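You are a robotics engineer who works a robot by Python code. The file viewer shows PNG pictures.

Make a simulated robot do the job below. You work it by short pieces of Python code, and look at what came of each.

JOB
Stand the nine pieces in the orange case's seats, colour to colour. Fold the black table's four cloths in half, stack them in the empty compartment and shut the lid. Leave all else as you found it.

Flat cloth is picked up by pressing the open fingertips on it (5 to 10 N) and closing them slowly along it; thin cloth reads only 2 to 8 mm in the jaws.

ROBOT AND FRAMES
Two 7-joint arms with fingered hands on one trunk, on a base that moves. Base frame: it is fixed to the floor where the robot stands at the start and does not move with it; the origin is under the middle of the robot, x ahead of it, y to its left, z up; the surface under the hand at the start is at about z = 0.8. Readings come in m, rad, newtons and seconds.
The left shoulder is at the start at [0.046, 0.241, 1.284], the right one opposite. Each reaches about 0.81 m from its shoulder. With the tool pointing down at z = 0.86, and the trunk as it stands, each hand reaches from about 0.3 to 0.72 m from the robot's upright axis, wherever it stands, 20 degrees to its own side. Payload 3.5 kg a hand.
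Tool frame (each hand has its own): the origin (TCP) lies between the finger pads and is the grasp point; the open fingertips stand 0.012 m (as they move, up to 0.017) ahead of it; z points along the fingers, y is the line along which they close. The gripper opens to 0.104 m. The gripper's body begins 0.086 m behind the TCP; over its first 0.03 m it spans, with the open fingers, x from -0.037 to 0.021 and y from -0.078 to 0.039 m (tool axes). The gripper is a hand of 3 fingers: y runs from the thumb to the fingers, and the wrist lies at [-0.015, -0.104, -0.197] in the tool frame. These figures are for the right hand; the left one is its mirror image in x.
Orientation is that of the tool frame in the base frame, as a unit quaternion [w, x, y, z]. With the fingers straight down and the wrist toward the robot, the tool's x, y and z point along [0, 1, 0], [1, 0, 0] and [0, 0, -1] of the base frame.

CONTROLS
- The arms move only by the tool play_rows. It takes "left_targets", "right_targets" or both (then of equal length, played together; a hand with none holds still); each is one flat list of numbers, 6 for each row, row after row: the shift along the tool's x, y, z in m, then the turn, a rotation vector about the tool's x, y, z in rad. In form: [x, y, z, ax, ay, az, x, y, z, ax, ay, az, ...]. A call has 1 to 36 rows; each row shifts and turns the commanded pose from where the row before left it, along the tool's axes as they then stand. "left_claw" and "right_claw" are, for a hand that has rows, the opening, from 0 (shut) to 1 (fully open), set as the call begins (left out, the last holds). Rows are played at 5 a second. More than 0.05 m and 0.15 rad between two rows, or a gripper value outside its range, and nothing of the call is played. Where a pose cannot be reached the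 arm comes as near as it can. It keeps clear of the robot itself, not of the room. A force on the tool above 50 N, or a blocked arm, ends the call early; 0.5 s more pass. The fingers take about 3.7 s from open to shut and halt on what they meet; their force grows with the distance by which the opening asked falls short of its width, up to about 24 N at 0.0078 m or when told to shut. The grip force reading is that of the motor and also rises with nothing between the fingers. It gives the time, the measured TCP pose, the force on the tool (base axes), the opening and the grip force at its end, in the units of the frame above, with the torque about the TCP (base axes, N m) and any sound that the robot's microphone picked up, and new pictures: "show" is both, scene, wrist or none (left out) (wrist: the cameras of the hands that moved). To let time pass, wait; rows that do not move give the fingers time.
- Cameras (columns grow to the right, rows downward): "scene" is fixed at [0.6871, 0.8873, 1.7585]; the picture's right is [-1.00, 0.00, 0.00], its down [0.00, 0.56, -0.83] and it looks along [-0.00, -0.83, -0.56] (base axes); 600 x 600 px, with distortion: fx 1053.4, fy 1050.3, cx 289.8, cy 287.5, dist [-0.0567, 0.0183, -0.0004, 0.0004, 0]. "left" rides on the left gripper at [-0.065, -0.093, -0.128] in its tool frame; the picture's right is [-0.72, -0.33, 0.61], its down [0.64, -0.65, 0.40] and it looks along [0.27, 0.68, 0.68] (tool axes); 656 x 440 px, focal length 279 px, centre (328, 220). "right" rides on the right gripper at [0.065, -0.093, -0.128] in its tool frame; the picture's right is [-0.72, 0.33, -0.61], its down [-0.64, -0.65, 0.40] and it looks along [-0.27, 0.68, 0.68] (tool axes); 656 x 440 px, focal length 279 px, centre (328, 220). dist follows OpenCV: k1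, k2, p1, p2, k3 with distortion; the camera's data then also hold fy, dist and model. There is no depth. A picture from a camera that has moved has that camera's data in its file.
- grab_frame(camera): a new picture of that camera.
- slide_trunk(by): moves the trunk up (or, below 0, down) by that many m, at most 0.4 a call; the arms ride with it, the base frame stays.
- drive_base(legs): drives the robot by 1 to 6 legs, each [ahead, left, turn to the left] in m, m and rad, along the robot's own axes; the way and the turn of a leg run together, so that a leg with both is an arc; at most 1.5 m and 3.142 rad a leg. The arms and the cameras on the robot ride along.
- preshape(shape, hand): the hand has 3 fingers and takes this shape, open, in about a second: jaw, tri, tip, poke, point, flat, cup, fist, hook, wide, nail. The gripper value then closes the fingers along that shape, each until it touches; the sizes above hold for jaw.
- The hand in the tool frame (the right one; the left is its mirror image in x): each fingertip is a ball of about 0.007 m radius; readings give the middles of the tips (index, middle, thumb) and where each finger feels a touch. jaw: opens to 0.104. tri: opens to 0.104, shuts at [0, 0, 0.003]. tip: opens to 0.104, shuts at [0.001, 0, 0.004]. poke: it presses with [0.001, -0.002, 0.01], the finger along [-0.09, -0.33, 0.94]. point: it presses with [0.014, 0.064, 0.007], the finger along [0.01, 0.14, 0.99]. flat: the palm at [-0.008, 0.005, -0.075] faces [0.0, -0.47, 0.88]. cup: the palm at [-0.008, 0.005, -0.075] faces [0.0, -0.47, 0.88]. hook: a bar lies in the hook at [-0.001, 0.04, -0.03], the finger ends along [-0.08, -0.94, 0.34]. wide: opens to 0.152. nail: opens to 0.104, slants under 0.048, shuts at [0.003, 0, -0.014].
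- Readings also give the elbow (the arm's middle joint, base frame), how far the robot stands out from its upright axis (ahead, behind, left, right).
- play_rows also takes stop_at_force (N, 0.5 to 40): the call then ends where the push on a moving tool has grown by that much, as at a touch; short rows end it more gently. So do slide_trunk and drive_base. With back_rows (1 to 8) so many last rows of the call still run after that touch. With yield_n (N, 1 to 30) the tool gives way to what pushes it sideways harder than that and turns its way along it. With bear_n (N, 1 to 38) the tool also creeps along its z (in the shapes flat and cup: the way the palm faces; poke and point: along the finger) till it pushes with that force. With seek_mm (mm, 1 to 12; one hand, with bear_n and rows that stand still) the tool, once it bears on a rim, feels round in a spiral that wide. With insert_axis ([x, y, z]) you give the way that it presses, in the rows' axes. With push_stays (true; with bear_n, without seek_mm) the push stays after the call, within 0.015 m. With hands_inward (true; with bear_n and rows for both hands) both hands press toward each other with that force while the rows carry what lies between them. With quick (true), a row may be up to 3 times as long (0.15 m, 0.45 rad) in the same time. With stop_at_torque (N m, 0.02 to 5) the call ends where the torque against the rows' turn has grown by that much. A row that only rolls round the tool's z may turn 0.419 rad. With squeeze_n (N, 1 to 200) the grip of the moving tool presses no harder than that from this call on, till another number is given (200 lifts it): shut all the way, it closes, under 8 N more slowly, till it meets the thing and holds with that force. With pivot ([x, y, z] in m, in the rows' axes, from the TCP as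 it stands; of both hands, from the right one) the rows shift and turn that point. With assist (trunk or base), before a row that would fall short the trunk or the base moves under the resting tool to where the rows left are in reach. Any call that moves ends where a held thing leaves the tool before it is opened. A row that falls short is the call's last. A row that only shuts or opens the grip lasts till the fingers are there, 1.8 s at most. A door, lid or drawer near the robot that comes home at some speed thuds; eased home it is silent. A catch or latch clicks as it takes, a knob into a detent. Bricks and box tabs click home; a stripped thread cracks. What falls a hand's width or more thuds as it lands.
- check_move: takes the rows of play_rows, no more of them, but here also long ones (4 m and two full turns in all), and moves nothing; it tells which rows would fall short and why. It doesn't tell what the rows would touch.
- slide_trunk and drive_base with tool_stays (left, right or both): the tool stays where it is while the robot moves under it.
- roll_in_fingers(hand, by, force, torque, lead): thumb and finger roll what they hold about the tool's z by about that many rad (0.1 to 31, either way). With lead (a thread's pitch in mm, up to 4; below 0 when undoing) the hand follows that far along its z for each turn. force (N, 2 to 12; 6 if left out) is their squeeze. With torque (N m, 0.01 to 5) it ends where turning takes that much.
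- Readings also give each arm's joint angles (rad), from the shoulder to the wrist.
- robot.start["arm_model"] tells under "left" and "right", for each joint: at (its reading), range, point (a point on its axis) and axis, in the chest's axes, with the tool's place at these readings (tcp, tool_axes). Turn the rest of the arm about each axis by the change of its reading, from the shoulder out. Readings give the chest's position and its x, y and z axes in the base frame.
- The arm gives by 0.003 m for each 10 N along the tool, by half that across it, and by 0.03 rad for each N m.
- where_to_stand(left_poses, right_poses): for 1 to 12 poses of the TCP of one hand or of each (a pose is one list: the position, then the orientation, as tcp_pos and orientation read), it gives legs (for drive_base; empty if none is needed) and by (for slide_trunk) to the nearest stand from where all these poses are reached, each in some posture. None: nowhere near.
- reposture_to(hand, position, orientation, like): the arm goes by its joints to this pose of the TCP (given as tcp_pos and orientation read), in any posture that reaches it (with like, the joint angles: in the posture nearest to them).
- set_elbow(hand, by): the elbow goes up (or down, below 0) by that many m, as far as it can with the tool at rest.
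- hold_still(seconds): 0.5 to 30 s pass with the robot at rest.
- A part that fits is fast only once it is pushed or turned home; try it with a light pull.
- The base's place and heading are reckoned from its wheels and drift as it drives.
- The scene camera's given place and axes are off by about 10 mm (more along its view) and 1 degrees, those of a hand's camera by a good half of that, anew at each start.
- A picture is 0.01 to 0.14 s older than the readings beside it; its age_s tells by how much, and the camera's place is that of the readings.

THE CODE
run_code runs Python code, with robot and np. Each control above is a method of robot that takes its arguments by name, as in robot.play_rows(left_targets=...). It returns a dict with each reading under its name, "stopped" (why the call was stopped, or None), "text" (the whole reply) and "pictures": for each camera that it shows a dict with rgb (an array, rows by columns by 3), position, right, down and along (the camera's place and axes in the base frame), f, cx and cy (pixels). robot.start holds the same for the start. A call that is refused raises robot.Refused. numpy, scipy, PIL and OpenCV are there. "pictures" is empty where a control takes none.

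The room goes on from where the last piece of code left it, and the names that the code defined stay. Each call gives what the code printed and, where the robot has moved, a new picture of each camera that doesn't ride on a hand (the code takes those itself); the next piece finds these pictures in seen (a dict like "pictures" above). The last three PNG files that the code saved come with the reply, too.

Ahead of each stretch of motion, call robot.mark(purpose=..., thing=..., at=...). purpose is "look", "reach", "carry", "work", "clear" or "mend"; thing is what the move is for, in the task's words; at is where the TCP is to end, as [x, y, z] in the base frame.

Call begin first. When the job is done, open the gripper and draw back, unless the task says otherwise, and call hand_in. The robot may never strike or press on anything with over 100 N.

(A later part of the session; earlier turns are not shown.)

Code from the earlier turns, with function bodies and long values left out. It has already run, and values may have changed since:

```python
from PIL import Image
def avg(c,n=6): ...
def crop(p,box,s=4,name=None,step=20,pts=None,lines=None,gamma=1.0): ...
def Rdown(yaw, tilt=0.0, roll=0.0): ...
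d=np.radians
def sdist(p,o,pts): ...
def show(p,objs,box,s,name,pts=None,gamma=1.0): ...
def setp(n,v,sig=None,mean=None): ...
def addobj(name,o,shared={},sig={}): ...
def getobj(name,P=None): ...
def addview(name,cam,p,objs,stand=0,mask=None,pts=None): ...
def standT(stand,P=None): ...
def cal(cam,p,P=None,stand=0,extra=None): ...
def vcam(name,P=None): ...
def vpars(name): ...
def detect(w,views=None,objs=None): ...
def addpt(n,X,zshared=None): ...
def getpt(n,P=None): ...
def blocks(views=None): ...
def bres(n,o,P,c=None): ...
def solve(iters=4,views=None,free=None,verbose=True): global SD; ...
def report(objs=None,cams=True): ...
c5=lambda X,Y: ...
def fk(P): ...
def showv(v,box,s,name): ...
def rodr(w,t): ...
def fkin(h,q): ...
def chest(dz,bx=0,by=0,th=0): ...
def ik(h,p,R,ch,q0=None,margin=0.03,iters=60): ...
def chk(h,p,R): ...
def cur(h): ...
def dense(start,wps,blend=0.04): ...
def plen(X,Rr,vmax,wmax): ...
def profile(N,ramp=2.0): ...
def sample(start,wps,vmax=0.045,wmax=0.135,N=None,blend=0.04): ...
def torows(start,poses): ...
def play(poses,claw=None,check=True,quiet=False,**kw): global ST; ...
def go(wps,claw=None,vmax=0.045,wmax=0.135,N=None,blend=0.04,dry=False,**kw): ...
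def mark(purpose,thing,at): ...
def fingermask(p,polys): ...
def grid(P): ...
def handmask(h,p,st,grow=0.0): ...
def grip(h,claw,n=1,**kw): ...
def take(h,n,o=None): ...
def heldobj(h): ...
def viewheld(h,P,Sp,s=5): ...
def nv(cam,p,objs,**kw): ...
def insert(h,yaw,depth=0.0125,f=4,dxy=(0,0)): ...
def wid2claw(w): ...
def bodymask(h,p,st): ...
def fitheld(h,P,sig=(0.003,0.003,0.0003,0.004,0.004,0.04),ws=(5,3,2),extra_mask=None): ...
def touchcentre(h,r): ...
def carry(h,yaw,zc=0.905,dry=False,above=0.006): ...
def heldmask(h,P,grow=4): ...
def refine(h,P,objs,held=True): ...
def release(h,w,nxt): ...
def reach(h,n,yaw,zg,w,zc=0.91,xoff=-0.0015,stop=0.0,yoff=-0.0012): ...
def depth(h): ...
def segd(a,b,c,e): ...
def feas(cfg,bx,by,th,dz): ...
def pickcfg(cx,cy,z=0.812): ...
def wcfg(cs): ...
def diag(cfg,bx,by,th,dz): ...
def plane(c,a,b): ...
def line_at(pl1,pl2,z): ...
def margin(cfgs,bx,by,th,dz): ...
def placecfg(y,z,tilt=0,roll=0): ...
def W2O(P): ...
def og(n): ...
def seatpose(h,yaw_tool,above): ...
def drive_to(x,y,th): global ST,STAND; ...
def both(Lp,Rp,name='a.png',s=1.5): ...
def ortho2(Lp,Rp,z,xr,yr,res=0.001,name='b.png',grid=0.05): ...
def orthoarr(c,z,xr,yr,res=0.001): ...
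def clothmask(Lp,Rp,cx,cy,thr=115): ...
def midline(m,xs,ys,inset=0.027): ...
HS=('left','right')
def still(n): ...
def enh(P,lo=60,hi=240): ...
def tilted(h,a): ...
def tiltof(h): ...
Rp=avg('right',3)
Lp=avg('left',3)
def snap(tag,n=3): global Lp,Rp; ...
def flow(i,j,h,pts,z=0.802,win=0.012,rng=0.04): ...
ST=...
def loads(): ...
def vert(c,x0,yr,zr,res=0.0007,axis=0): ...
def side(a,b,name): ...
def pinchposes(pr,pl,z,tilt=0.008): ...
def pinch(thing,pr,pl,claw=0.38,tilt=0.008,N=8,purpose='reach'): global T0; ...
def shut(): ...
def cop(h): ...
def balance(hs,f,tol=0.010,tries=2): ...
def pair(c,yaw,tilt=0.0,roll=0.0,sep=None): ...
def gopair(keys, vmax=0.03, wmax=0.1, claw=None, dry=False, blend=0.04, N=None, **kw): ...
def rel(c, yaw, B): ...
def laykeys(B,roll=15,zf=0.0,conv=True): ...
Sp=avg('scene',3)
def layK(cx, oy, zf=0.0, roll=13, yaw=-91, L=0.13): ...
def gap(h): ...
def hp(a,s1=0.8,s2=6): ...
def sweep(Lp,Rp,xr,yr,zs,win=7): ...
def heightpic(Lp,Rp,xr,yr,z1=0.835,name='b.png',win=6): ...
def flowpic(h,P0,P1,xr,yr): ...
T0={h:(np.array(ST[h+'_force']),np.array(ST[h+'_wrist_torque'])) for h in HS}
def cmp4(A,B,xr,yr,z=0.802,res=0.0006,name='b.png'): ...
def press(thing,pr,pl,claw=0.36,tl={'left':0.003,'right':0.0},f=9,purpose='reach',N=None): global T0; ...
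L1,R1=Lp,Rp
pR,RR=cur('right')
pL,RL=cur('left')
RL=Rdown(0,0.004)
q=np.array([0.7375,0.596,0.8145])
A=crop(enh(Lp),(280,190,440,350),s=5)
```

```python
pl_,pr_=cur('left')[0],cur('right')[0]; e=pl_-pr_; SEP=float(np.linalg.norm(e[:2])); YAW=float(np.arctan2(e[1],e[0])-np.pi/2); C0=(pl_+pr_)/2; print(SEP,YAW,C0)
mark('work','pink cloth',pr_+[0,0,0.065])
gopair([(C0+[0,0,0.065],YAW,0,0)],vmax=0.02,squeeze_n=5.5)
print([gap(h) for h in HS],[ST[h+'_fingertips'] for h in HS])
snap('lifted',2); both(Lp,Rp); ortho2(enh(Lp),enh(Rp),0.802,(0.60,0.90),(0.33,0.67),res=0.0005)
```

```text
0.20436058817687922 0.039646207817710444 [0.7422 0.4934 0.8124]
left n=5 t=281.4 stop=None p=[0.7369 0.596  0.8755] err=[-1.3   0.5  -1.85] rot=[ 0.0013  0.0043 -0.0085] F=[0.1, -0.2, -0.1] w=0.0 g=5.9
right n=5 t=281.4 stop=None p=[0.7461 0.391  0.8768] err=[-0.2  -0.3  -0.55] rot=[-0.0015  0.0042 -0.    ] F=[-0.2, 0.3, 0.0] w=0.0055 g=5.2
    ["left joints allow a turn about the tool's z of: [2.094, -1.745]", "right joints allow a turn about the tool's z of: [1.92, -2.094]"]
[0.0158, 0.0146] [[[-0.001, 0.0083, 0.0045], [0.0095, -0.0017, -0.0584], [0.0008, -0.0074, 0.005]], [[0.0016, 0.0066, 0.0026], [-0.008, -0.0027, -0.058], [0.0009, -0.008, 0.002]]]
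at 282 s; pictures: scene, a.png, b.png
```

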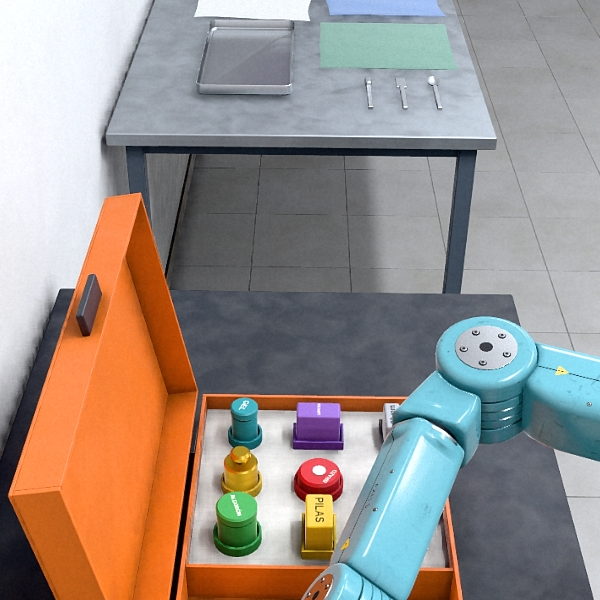

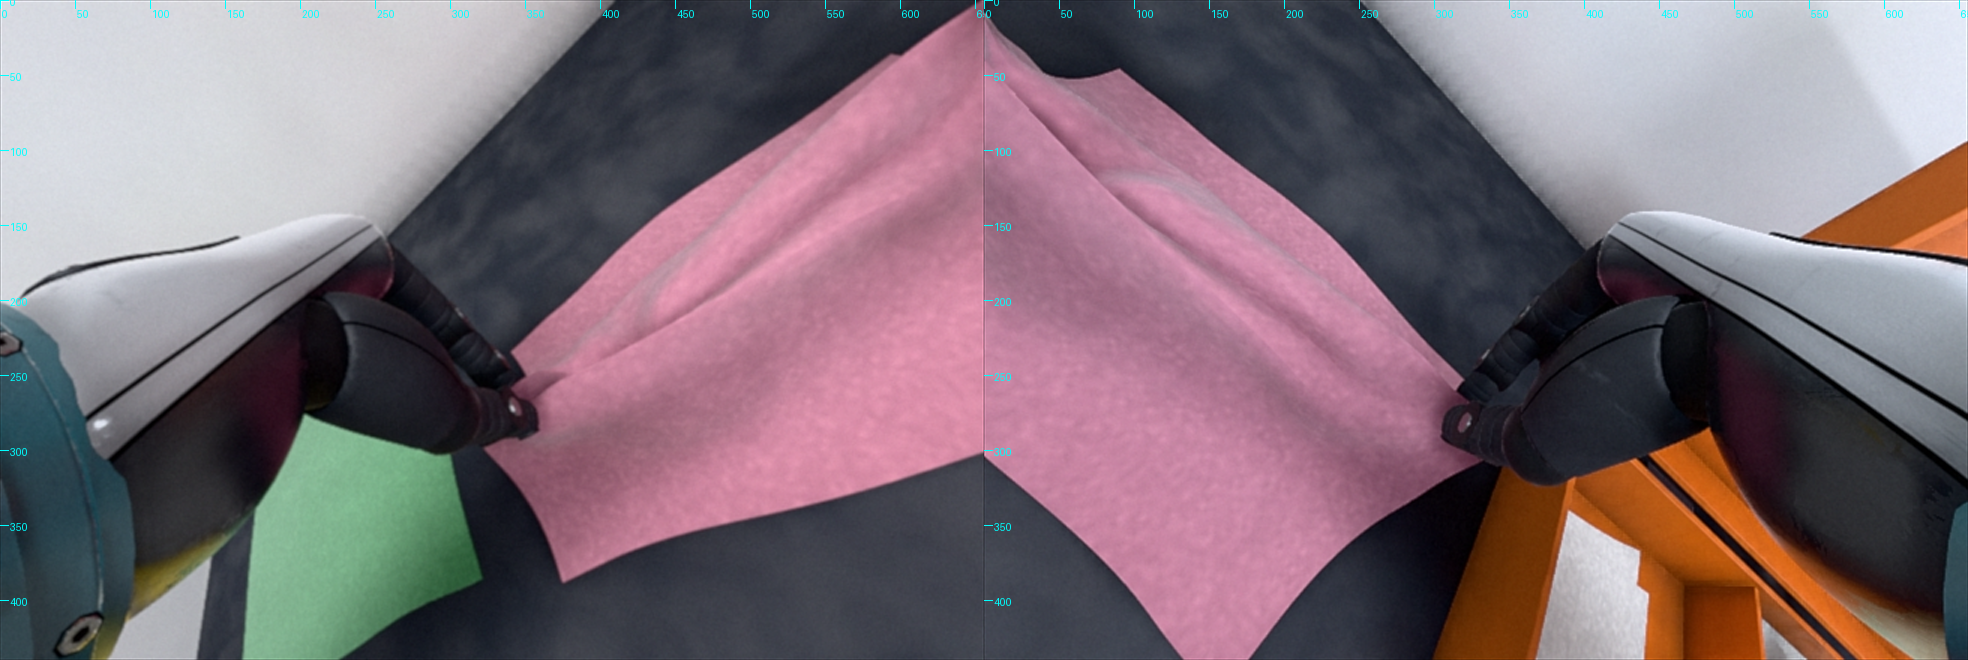

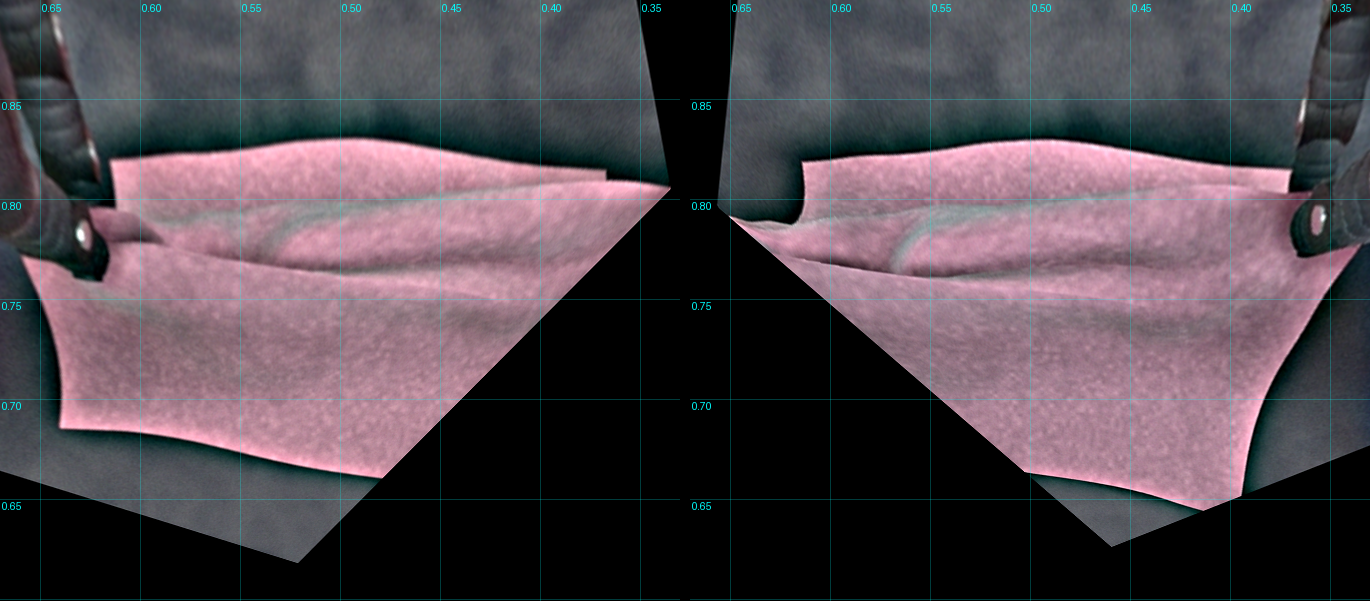

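```python
def to_case(thing,BL,zc=1.04):
    c,y=rel((0.637,0.205,zc),d(-91),BL); c0=(cur('left')[0]+cur('right')[0])/2
    mark('carry',thing,[0.537,0.207,zc])
    gopair([(np.r_[c0[:2],0.97],YAW,0,0,0.04),(c,y,0,d(13))],vmax=0.035,wmax=0.1)
    print([gap(h) for h in HS])
    if min(ST[h+'_gripper_force'] for h in HS)<2.5 or ST['stopped']: raise RuntimeError('grip?')
    drive_to(*BL); print([gap(h) for h in HS],ST['stopped'])
    snap('over',3); both(Lp,Rp); ortho2(Lp,Rp,0.858,(0.45,0.87),(-0.2,0.36),res=0.0007)
def hangpic():
    global Sp
    Sp=avg('scene',3); y=(cur('left')[0][1]+cur('right')[0][1])/2
    ims=[vert(cal('scene',enh(Sp)),y-0.006,(0.46,0.82),(0.84,1.08),res=0.0006,axis=1),vert(cal('right',enh(Rp)),y,(0.46,0.82),(0.84,1.08),res=0.0006,axis=1),vert(cal('left',enh(Lp)),y,(0.46,0.82),(0.84,1.08),res=0.0006,axis=1)]
    im=Image.new('RGB',(ims[0].width*3+20,ims[0].height))
    for i,k in enumerate(ims): im.paste(k,(i*(k.width+10),0))
    im.save('c.png')
to_case('pink cloth',(0.15,0.515,d(-42))); hangpic()
```

```text
left n=14 t=284.9 stop=None p=[0.7929 0.6855 1.04  ] err=[0.3521 0.1938 0.    ] rot=[ 0.0018 -0.0023  0.0027] F=[0.0, 0.5, -0.2] w=0.0 g=5.9
right n=14 t=284.9 stop=None p=[0.6401 0.5494 1.0392] err=[-0.2434  0.4647 -0.8   ] rot=[ 0.0023 -0.0042  0.0045] F=[-0.4, -0.6, 0.3] w=0.0054 g=5.7
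    ["left joints allow a turn about the tool's z of: [1.047, -1.222]", "right joints allow a turn about the tool's z of: [1.222, -4.887]"]
[0.0158, 0.0146]
t=287.3 stopped=None
 left: p=[0.7368 0.2    1.0394] F=[1.1, 1.0, 0.1] w=0.0 g=6.0 elbow=[0.675, 0.569, 1.147] q=[1.791, 0.62, -1.264, 1.429, 1.381, -1.229, -0.115]
 right: p=[0.5322 0.2059 1.0393] F=[-0.6, 0.2, 0.3] w=0.0054 g=5.4 elbow=[0.275, 0.119, 1.262] q=[2.227, -0.01, -1.709, 1.665, 1.461, -1.789, 2.522]
[0.1525, 0.5138, -0.743] wanted (0.15, 0.515, np.float64(-0.733))
[0.0155, 0.0157] None
at 289 s; pictures: scene, a.png, b.png, c.png
```

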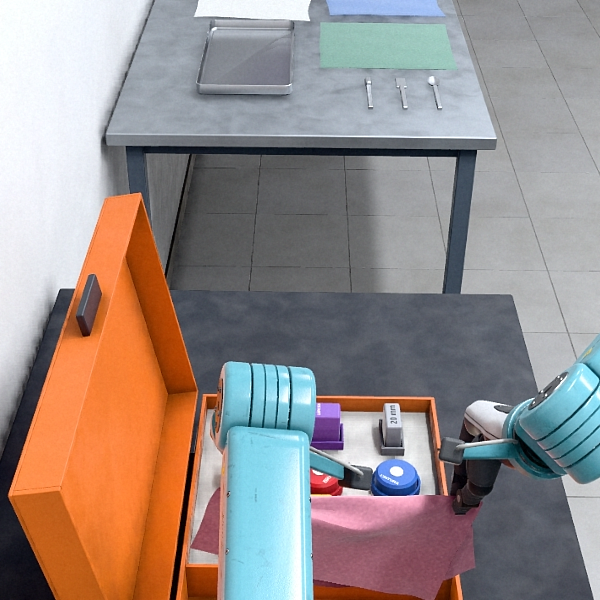

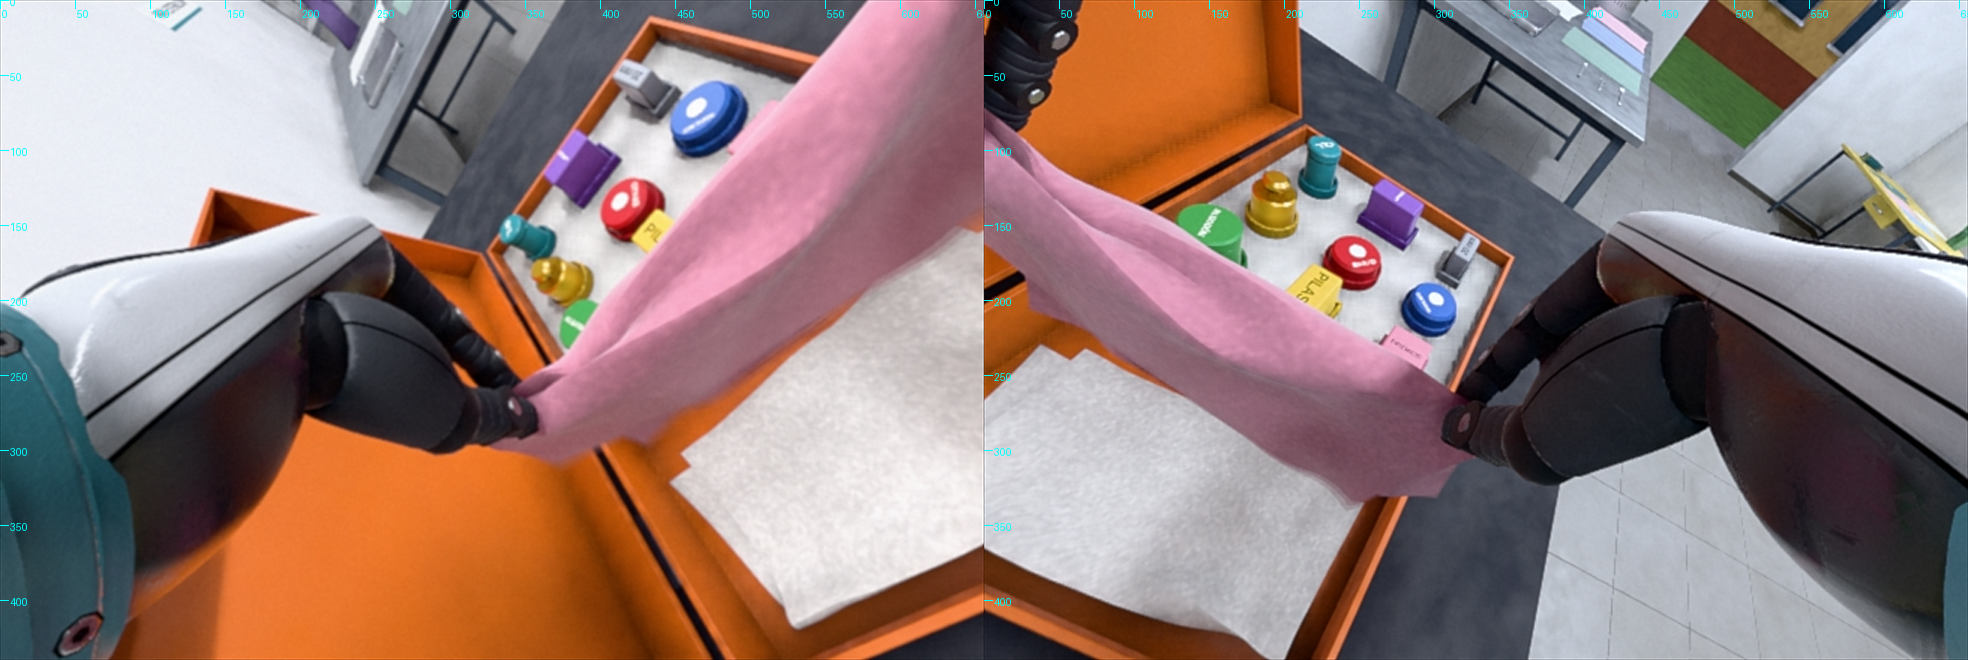

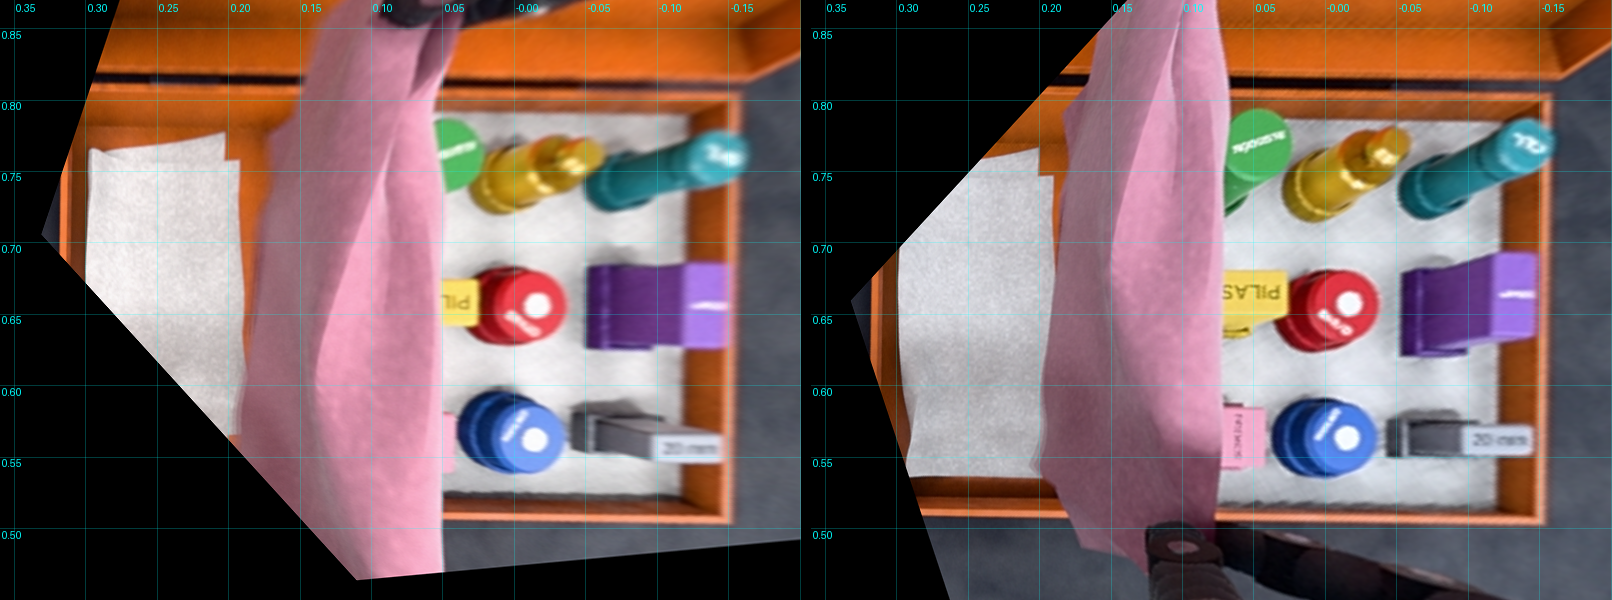

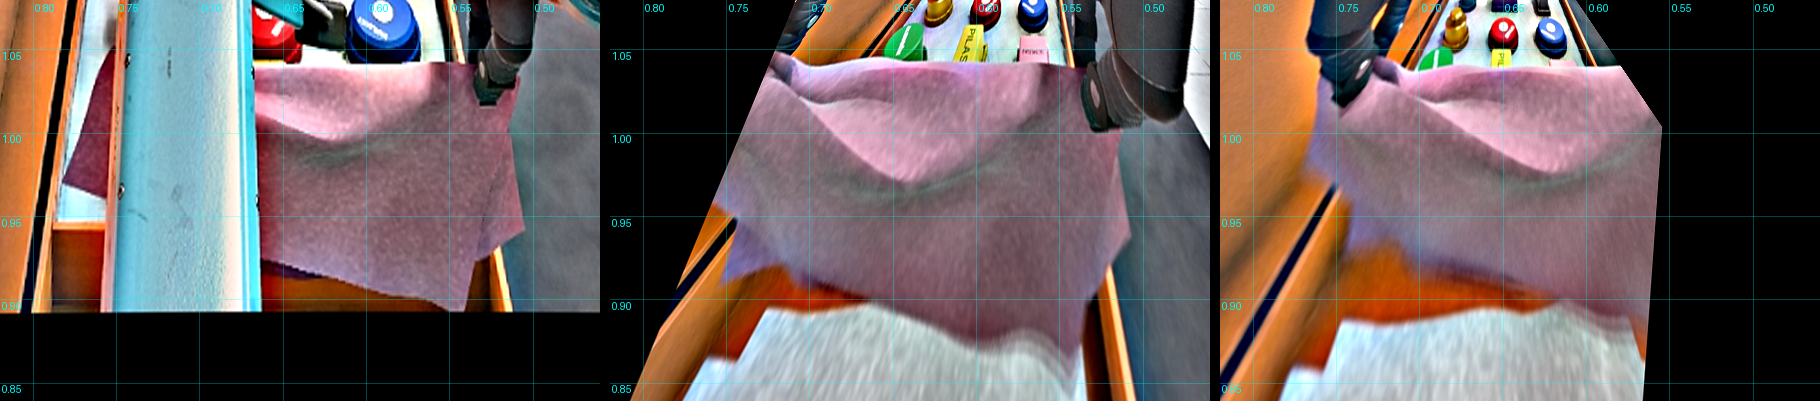

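```python
mark('mend','pink cloth',[0.715,0.393,0.822])
drive_to(0.15,0.515,d(-4))
cy=0.495
K=[(np.array([0.60,cy,0.965]),0,0,0,0.012),(np.array([0.655,cy,0.915]),0,0,0,0.02),(np.array([0.695,cy,0.872]),0,0,0,0.02),(np.array([0.722,cy,0.822]),0,0,0)]
gopair(K,dry=True,vmax=0.028)
gopair(K,vmax=0.028); print([gap(h) for h in HS])
snap('tablelay',3); both(Lp,Rp); ortho2(enh(Lp),enh(Rp),0.803,(0.55,0.80),(0.33,0.68),res=0.0005)
```

```text
t=291.2 stopped=None
 left: p=[0.8032 0.6382 1.0395] F=[-0.1, 0.5, 0.4] w=0.0 g=5.4 elbow=[0.524, 0.888, 1.146] q=[1.791, 0.621, -1.262, 1.429, 1.381, -1.227, -0.115]
 right: p=[0.6404 0.5144 1.0394] F=[-0.6, 0.3, 0.6] w=0.0054 g=5.0 elbow=[0.494, 0.286, 1.262] q=[2.227, -0.012, -1.709, 1.663, 1.461, -1.791, 2.522]
[0.1506, 0.5139, -0.069] wanted (0.15, 0.515, np.float64(-0.07))
18 every row is in reach

left n=18 t=295.4 stop=None p=[0.7224 0.5971 0.8217] err=[ 0.4    -0.0803 -0.3   ] rot=[ 0.      0.     -0.0028] F=[-0.2, 1.2, 1.4] w=0.0 g=5.5
right n=18 t=295.4 stop=None p=[0.7224 0.3926 0.8215] err=[ 0.4    -0.2197 -0.5   ] rot=[0.     0.0028 0.0028] F=[-0.5, 0.5, 0.5] w=0.0054 g=5.7
    ["left joints allow a turn about the tool's z of: [2.443, -2.094]", "right joints allow a turn about the tool's z of: [1.92, -0.698]"]
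[0.0155, 0.014]
at 295 s; pictures: scene, a.png, b.png
```

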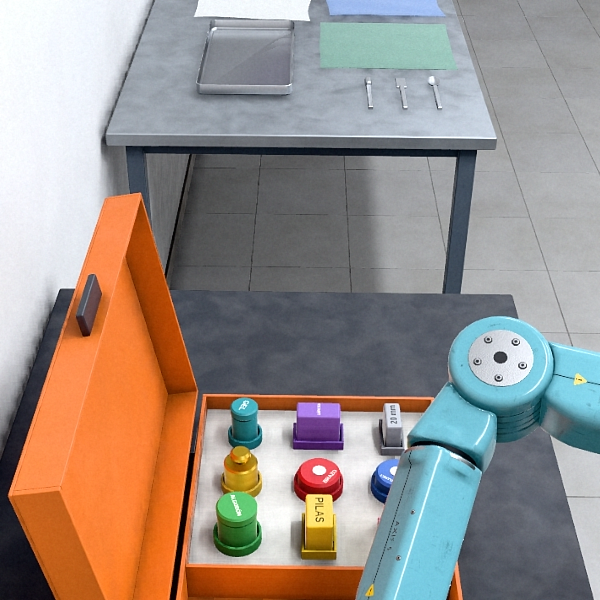

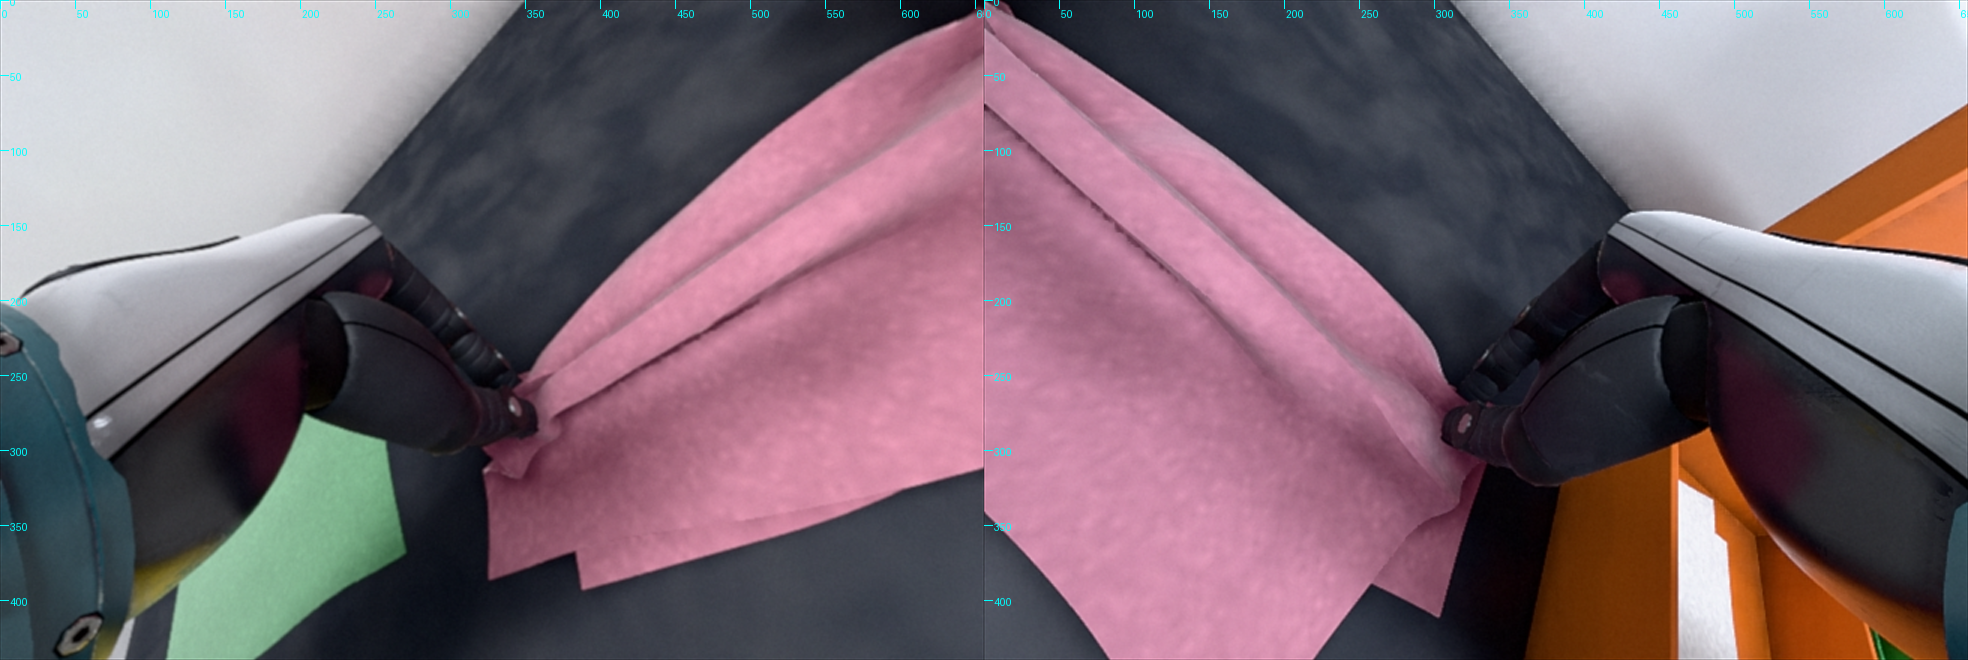

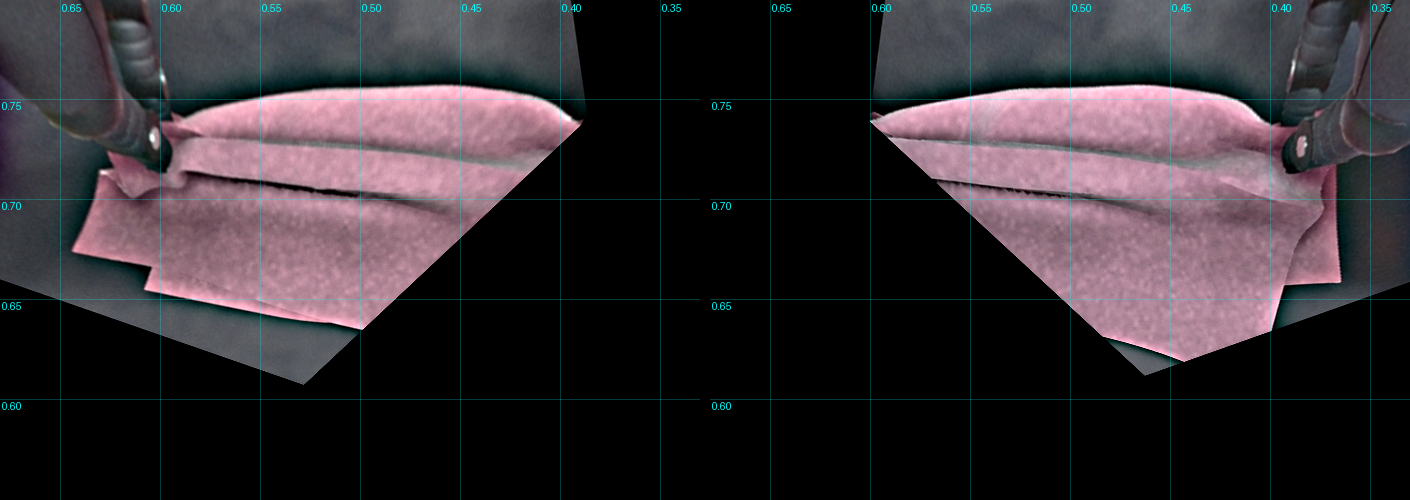

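```python
R0_=Rdown(0,0)
go({'left':[(np.array([0.768,0.597,0.821]),R0_)],'right':[(np.array([0.766,0.3926,0.820]),R0_)]},vmax=0.02)
play({'left':[cur('left')]*3},claw={'left':0.2},check=False,quiet=True)
go({'left':[(np.array([0.768,0.597,0.85]),R0_,0.015),(np.array([0.70,0.615,0.885]),Rdown(0,-0.08))]},vmax=0.03)
print([gap(h) for h in HS])
snap('tablelay2',3); both(Lp,Rp); ortho2(enh(Lp),enh(Rp),0.803,(0.58,0.83),(0.33,0.68),res=0.0005)
```

```text
left n=4 t=296.7 stop=None p=[0.7683 0.5966 0.8211] err=[ 0.3 -0.4  0.1] rot=[-0.      0.0028 -0.0028] F=[-0.2, 0.5, 0.1] w=0.0 g=5.6
right n=4 t=296.7 stop=None p=[0.7662 0.3929 0.8204] err=[0.2 0.3 0.4] rot=[ 0.0014 -0.0042 -0.0057] F=[-0.1, 0.2, 0.4] w=0.0054 g=5.9
    ["left joints allow a turn about the tool's z of: [1.92, -1.571]", "right joints allow a turn about the tool's z of: [1.396, -0.524]"]
left n=6 t=299.7 stop=None p=[0.6995 0.6148 0.8853] err=[-0.5 -0.2  0.3] rot=[-0.0012 -0.0022  0.0043] F=[0.7, 0.4, -0.4] w=0.0221 g=0.1
    ["left joints allow a turn about the tool's z of: [2.793, -2.443]"]
[0.0358, 0.014]
at 300 s; pictures: scene, a.png, b.png
```

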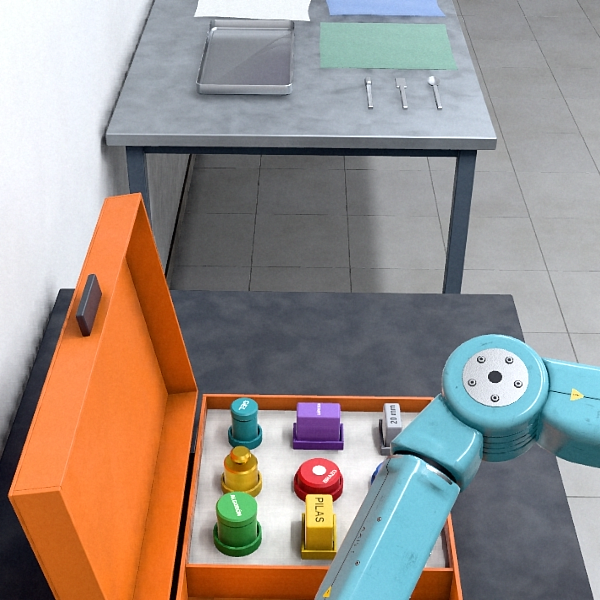

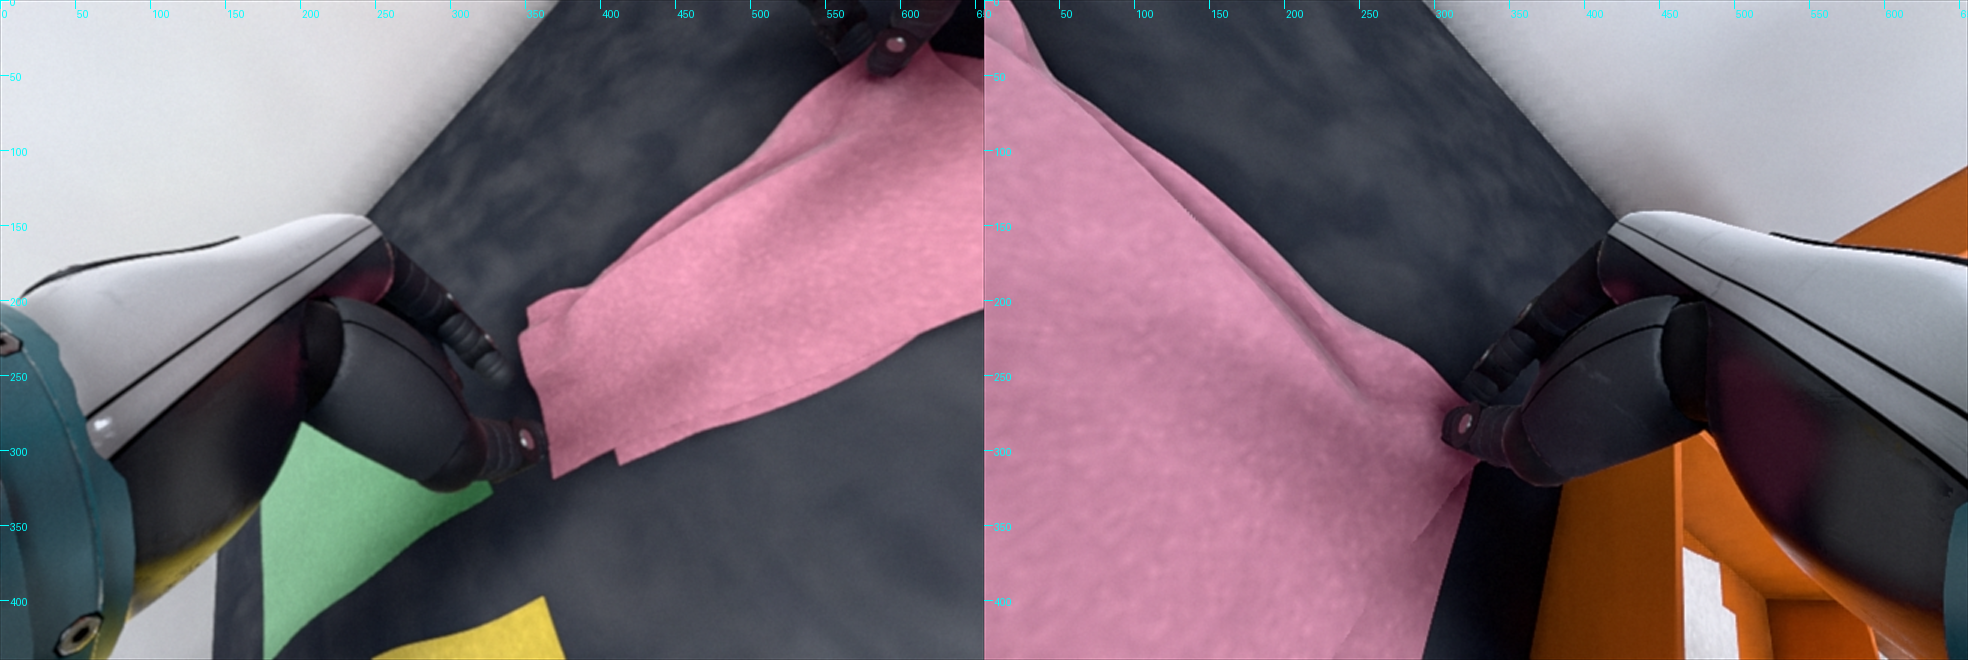

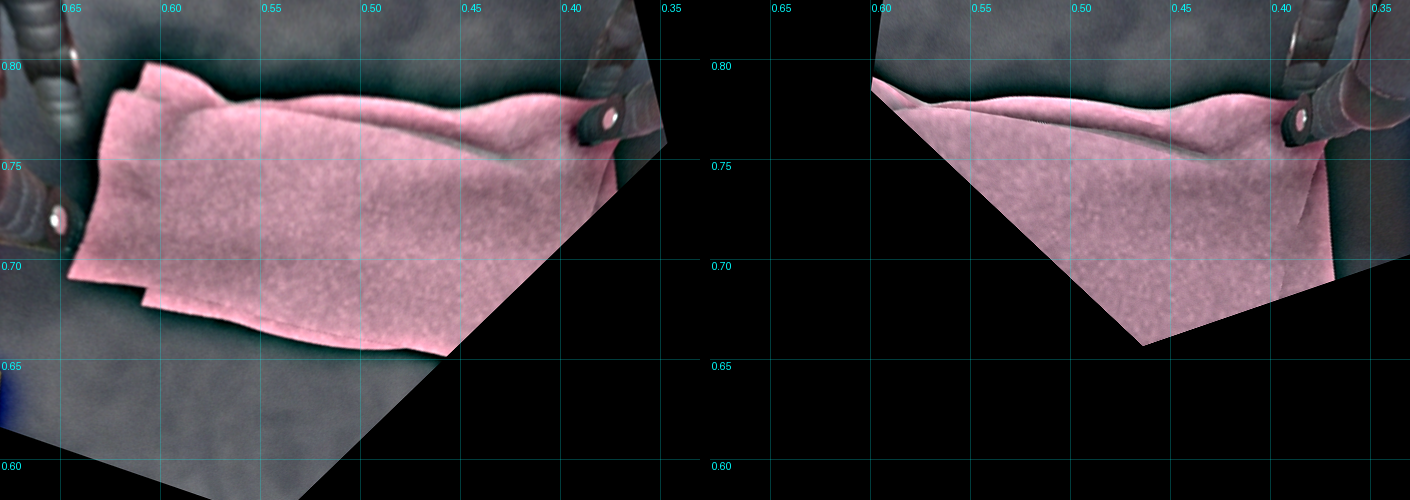

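```python
h='left'; Rt=Rdown(0,-0.18); o=np.array([-0.003,0.0205,0.012]); q=np.array([0.724,0.6235,0.8035])-Rt@o
mark('mend','pink cloth',q)
go({h:[(q+[0,0,0.02],Rt,0.012),(q,Rt)]},vmax=0.03)
play({h:[cur(h)]*4},check=False,bear_n=6); print(ST.get(h+'_touch'))
p,R=cur(h)
play({h:[(p+np.array([-0.036,-0.008,0])*f,R) for f in (0.1,0.35,0.6,0.85,1.0)]},bear_n=6)
go({h:[(cur(h)[0]+[0,0,0.03],R,0.015),(np.array([0.72,0.60,0.89]),R0_)]},vmax=0.03,claw={h:0.3})
snap('squared',3); both(Lp,Rp); ortho2(enh(Lp),enh(Rp),0.803,(0.58,0.83),(0.33,0.68),res=0.0005)
```

```text
left n=4 t=301.3 stop=None p=[0.7065 0.6267 0.819 ] err=[0.5204 0.2    0.0238] rot=[ 0.0012 -0.0001 -0.0029] F=[0.3, -0.1, -0.1] w=0.0221 g=0.1
    ["left joints allow a turn about the tool's z of: [2.269, -1.92]"]
left n=4 t=302.6 stop=None p=[0.7068 0.6269 0.8149] err=[ 0.3  0.2 -4.1] rot=[-0.0027 -0.0114  0.0017] F=[1.5, 1.3, 7.0] w=0.0209 g=0.0
    ['left_mean force: [1.03, 0.77, 3.48]', 'right_mean force: [-0.29, -0.11, -0.05]', "left joints allow a turn about the tool's z of: [2.269, -1.92]"]
None
left n=5 t=304.1 stop=None p=[0.669  0.6189 0.8154] err=[-1.8  0.   0.5] rot=[ 0.0012  0.0099 -0.0029] F=[1.0, 0.2, -0.3] w=0.0212 g=0.1
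    ["left joints allow a turn about the tool's z of: [2.793, -2.443]"]
left n=5 t=305.6 stop=None p=[0.7213 0.6    0.8904] err=[1.3 0.  0.4] rot=[-0.0014  0.0071  0.0028] F=[0.4, 0.2, -0.6] w=0.0302 g=0.0
    ["left joints allow a turn about the tool's z of: [2.618, -2.269]"]
at 306 s; pictures: scene, a.png, b.png
```

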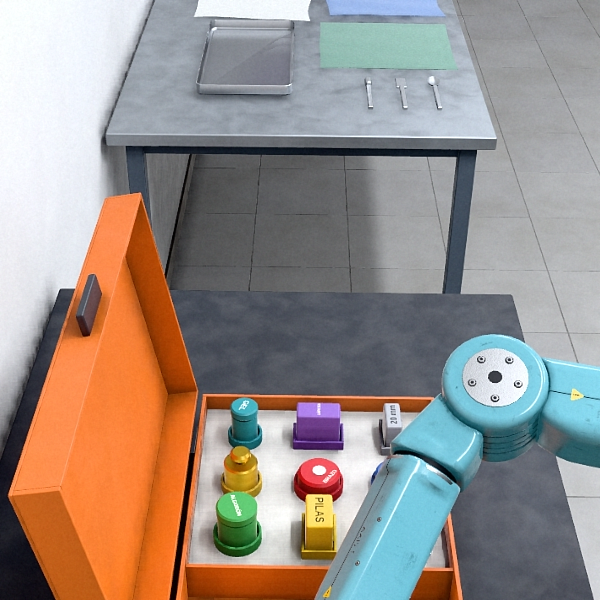

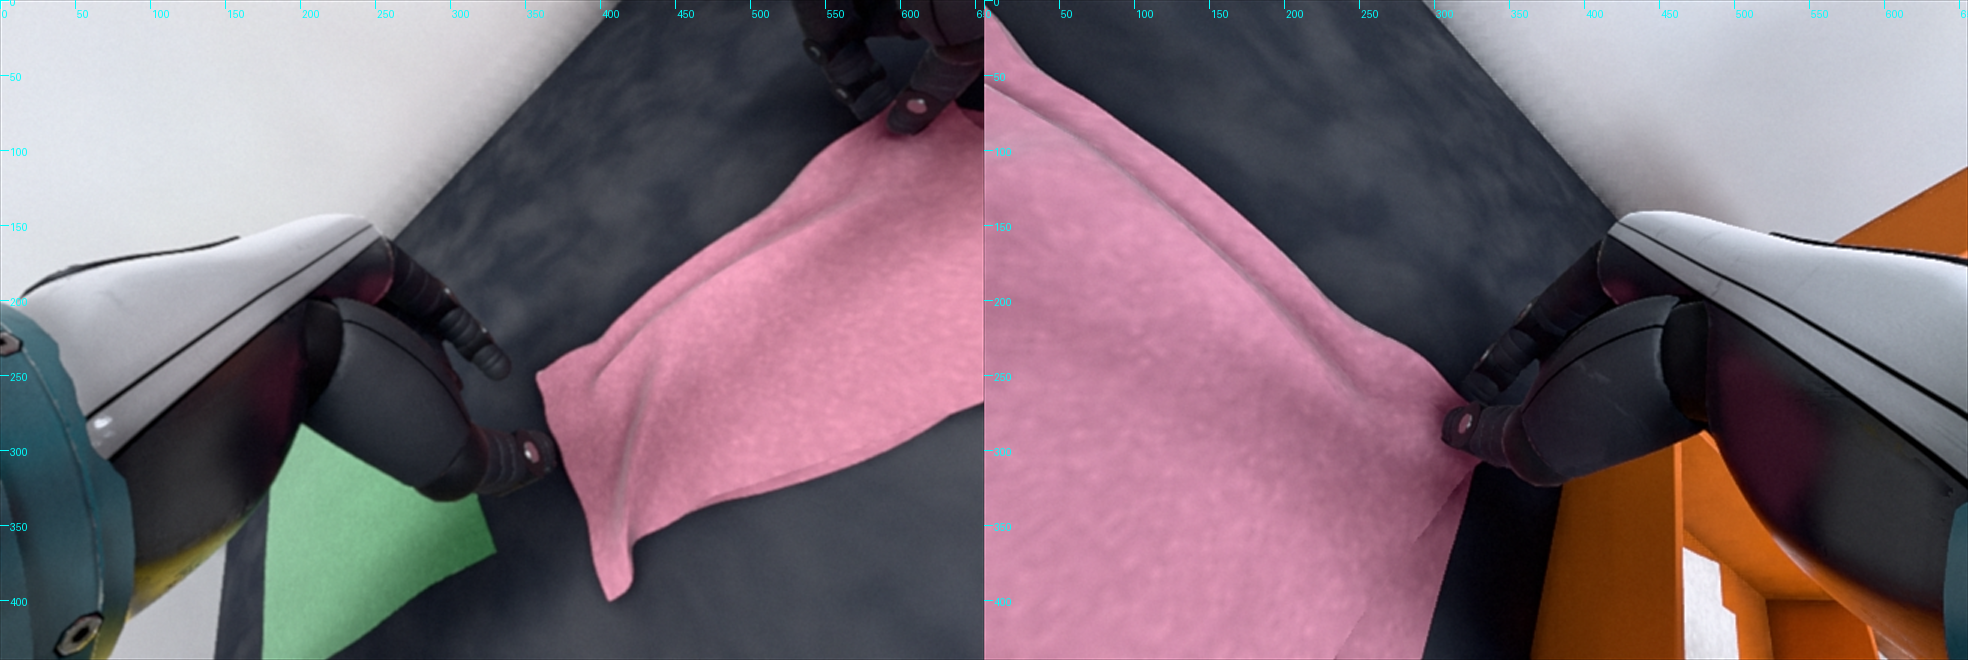

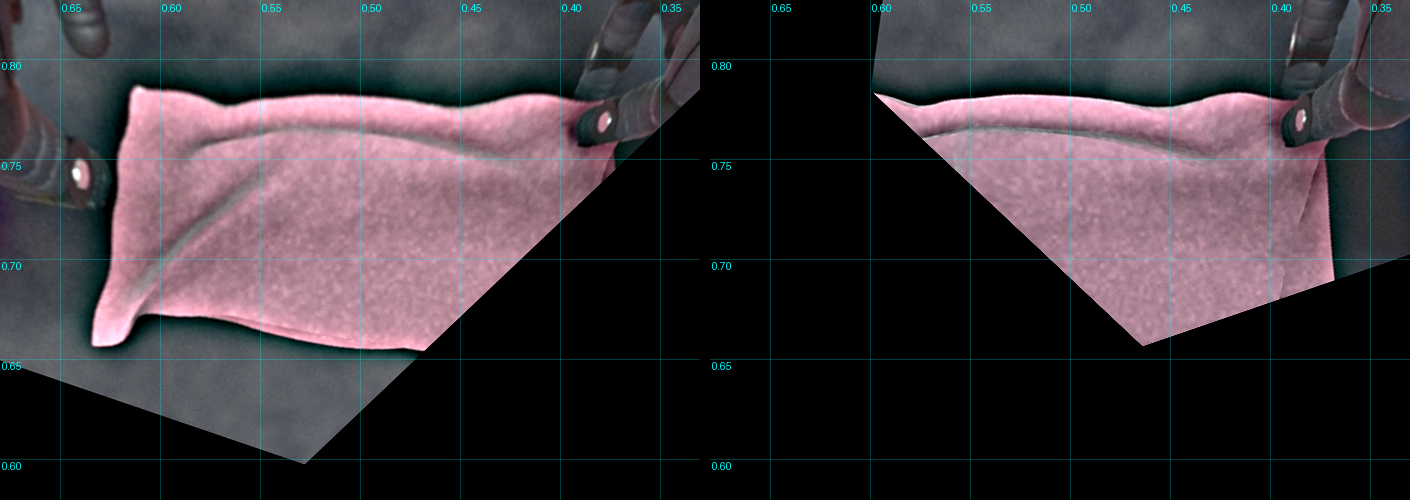

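```python
h='left'; RL=Rdown(0,-0.006); q=np.array([0.7705,0.5965,0.8165])
mark('mend','pink cloth',q)
go({h:[(q+[0,0,0.025],RL,0.018),(q,RL)]},vmax=0.03,claw={h:0.21},squeeze_n=9)
T0[h]=(np.array(ST[h+'_force']),np.array(ST[h+'_wrist_torque']))
play({h:[cur(h)]*5},check=False,bear_n=8); print(cop(h),ST[h+'_fingertips'])
snap('pressed',2); A=crop(enh(Lp),(280,190,440,350),s=5); A.save('c.png')
```

```text
left n=5 t=307.1 stop=None p=[0.7701 0.5967 0.8154] err=[-0.4  0.2 -1.1] rot=[ 0.0099 -0.0046  0.0028] F=[0.1, 0.3, 0.4] w=0.0215 g=0.1
    ["left joints allow a turn about the tool's z of: [1.745, -1.571]"]
left n=5 t=308.2 stop=None p=[0.7709 0.5959 0.8122] err=[ 0.8 -0.8 -3.2] rot=[-0.0057 -0.0028 -0.    ] F=[-0.7, 0.5, 9.9] w=0.023 g=0.1
    ['left_mean force: [-0.55, 0.99, 5.23]', 'left_touch: [-, -, [-0.0032, -0.0218, 0.0132]]', 'right_mean force: [-0.15, -0.25, 0.03]', "left joints allow a turn about the tool's z of: [1.745, -1.571]"]
-0.022161424285840683 [[0.0003, 0.0179, 0.0039], [0.0091, -0.0042, -0.0474], [0.0005, -0.0193, 0.0027]]
at 308 s; pictures: scene, c.png
```

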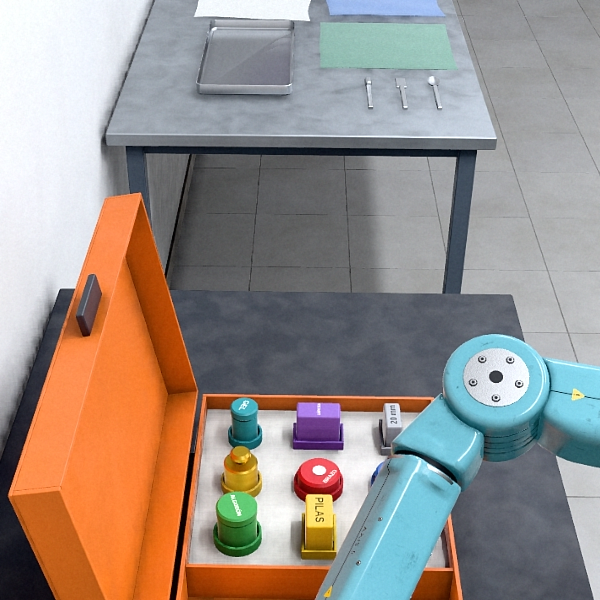

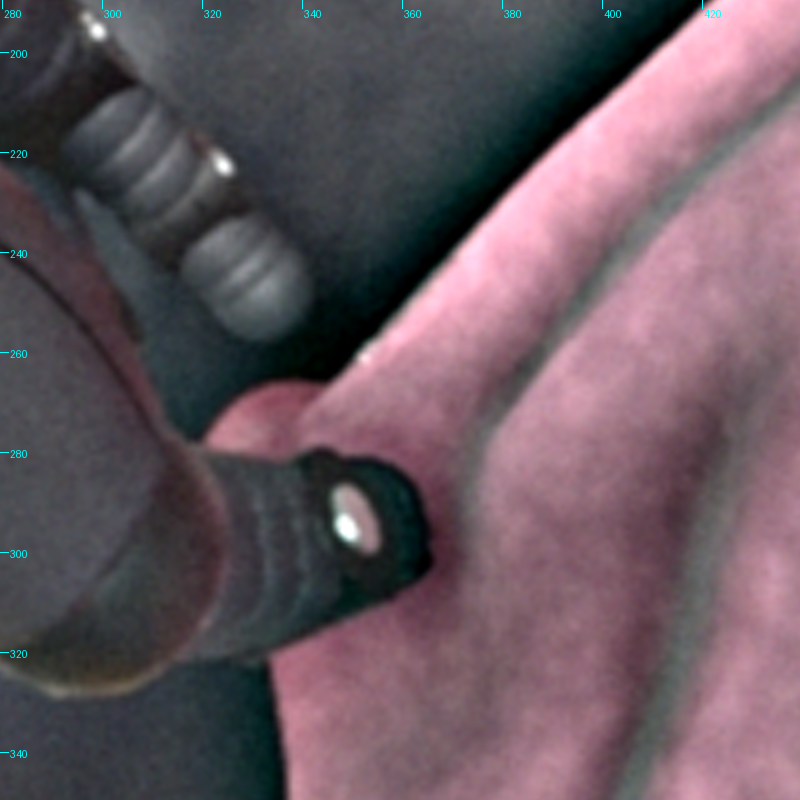

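```python
play({h:[tilted(h,-0.003)]*6},claw={h:0},check=False,bear_n=6,squeeze_n=7.5); loads(); print([gap(k) for k in HS])
snap('closed',2); side(A,crop(enh(Lp),(280,190,440,350),s=5),'c.png')
```

```text
left n=6 t=309.9 stop=None p=[0.7709 0.5962 0.8121] err=[ 0.   0.3 -0.1] rot=[ 0.     -0.0002 -0.    ] F=[-0.9, 0.0, 4.9] w=0.0014 g=7.5
    ['left_mean force: [-0.9, -0.12, 5.38]', 'left_touch: [-, -, [-0.0018, -0.0172, 0.0116]]', 'right_mean force: [-0.19, -0.23, 0.02]', "left joints allow a turn about the tool's z of: [1.745, -1.571]"]
  left dF [-1.  -0.3  4.5] dT [0.02 0.09 0.  ] [[-0.0018, 0.0028, 0.0044], [0.0094, -0.0042, -0.0476], [-0.0004, -0.0124, 0.0038]] [None, None, [-0.0018, -0.0172, 0.0116]] (-0.0014, 0.0042)
  right dF [ 0.6 -0.4 -0.6] dT [0.07 0.05 0.03] [[0.0015, 0.0059, 0.0025], [-0.008, -0.0027, -0.058], [0.0006, -0.0081, 0.0023]] None (0.0042, 0.0014)
[0.0153, 0.014]
at 310 s; pictures: scene, c.png
```

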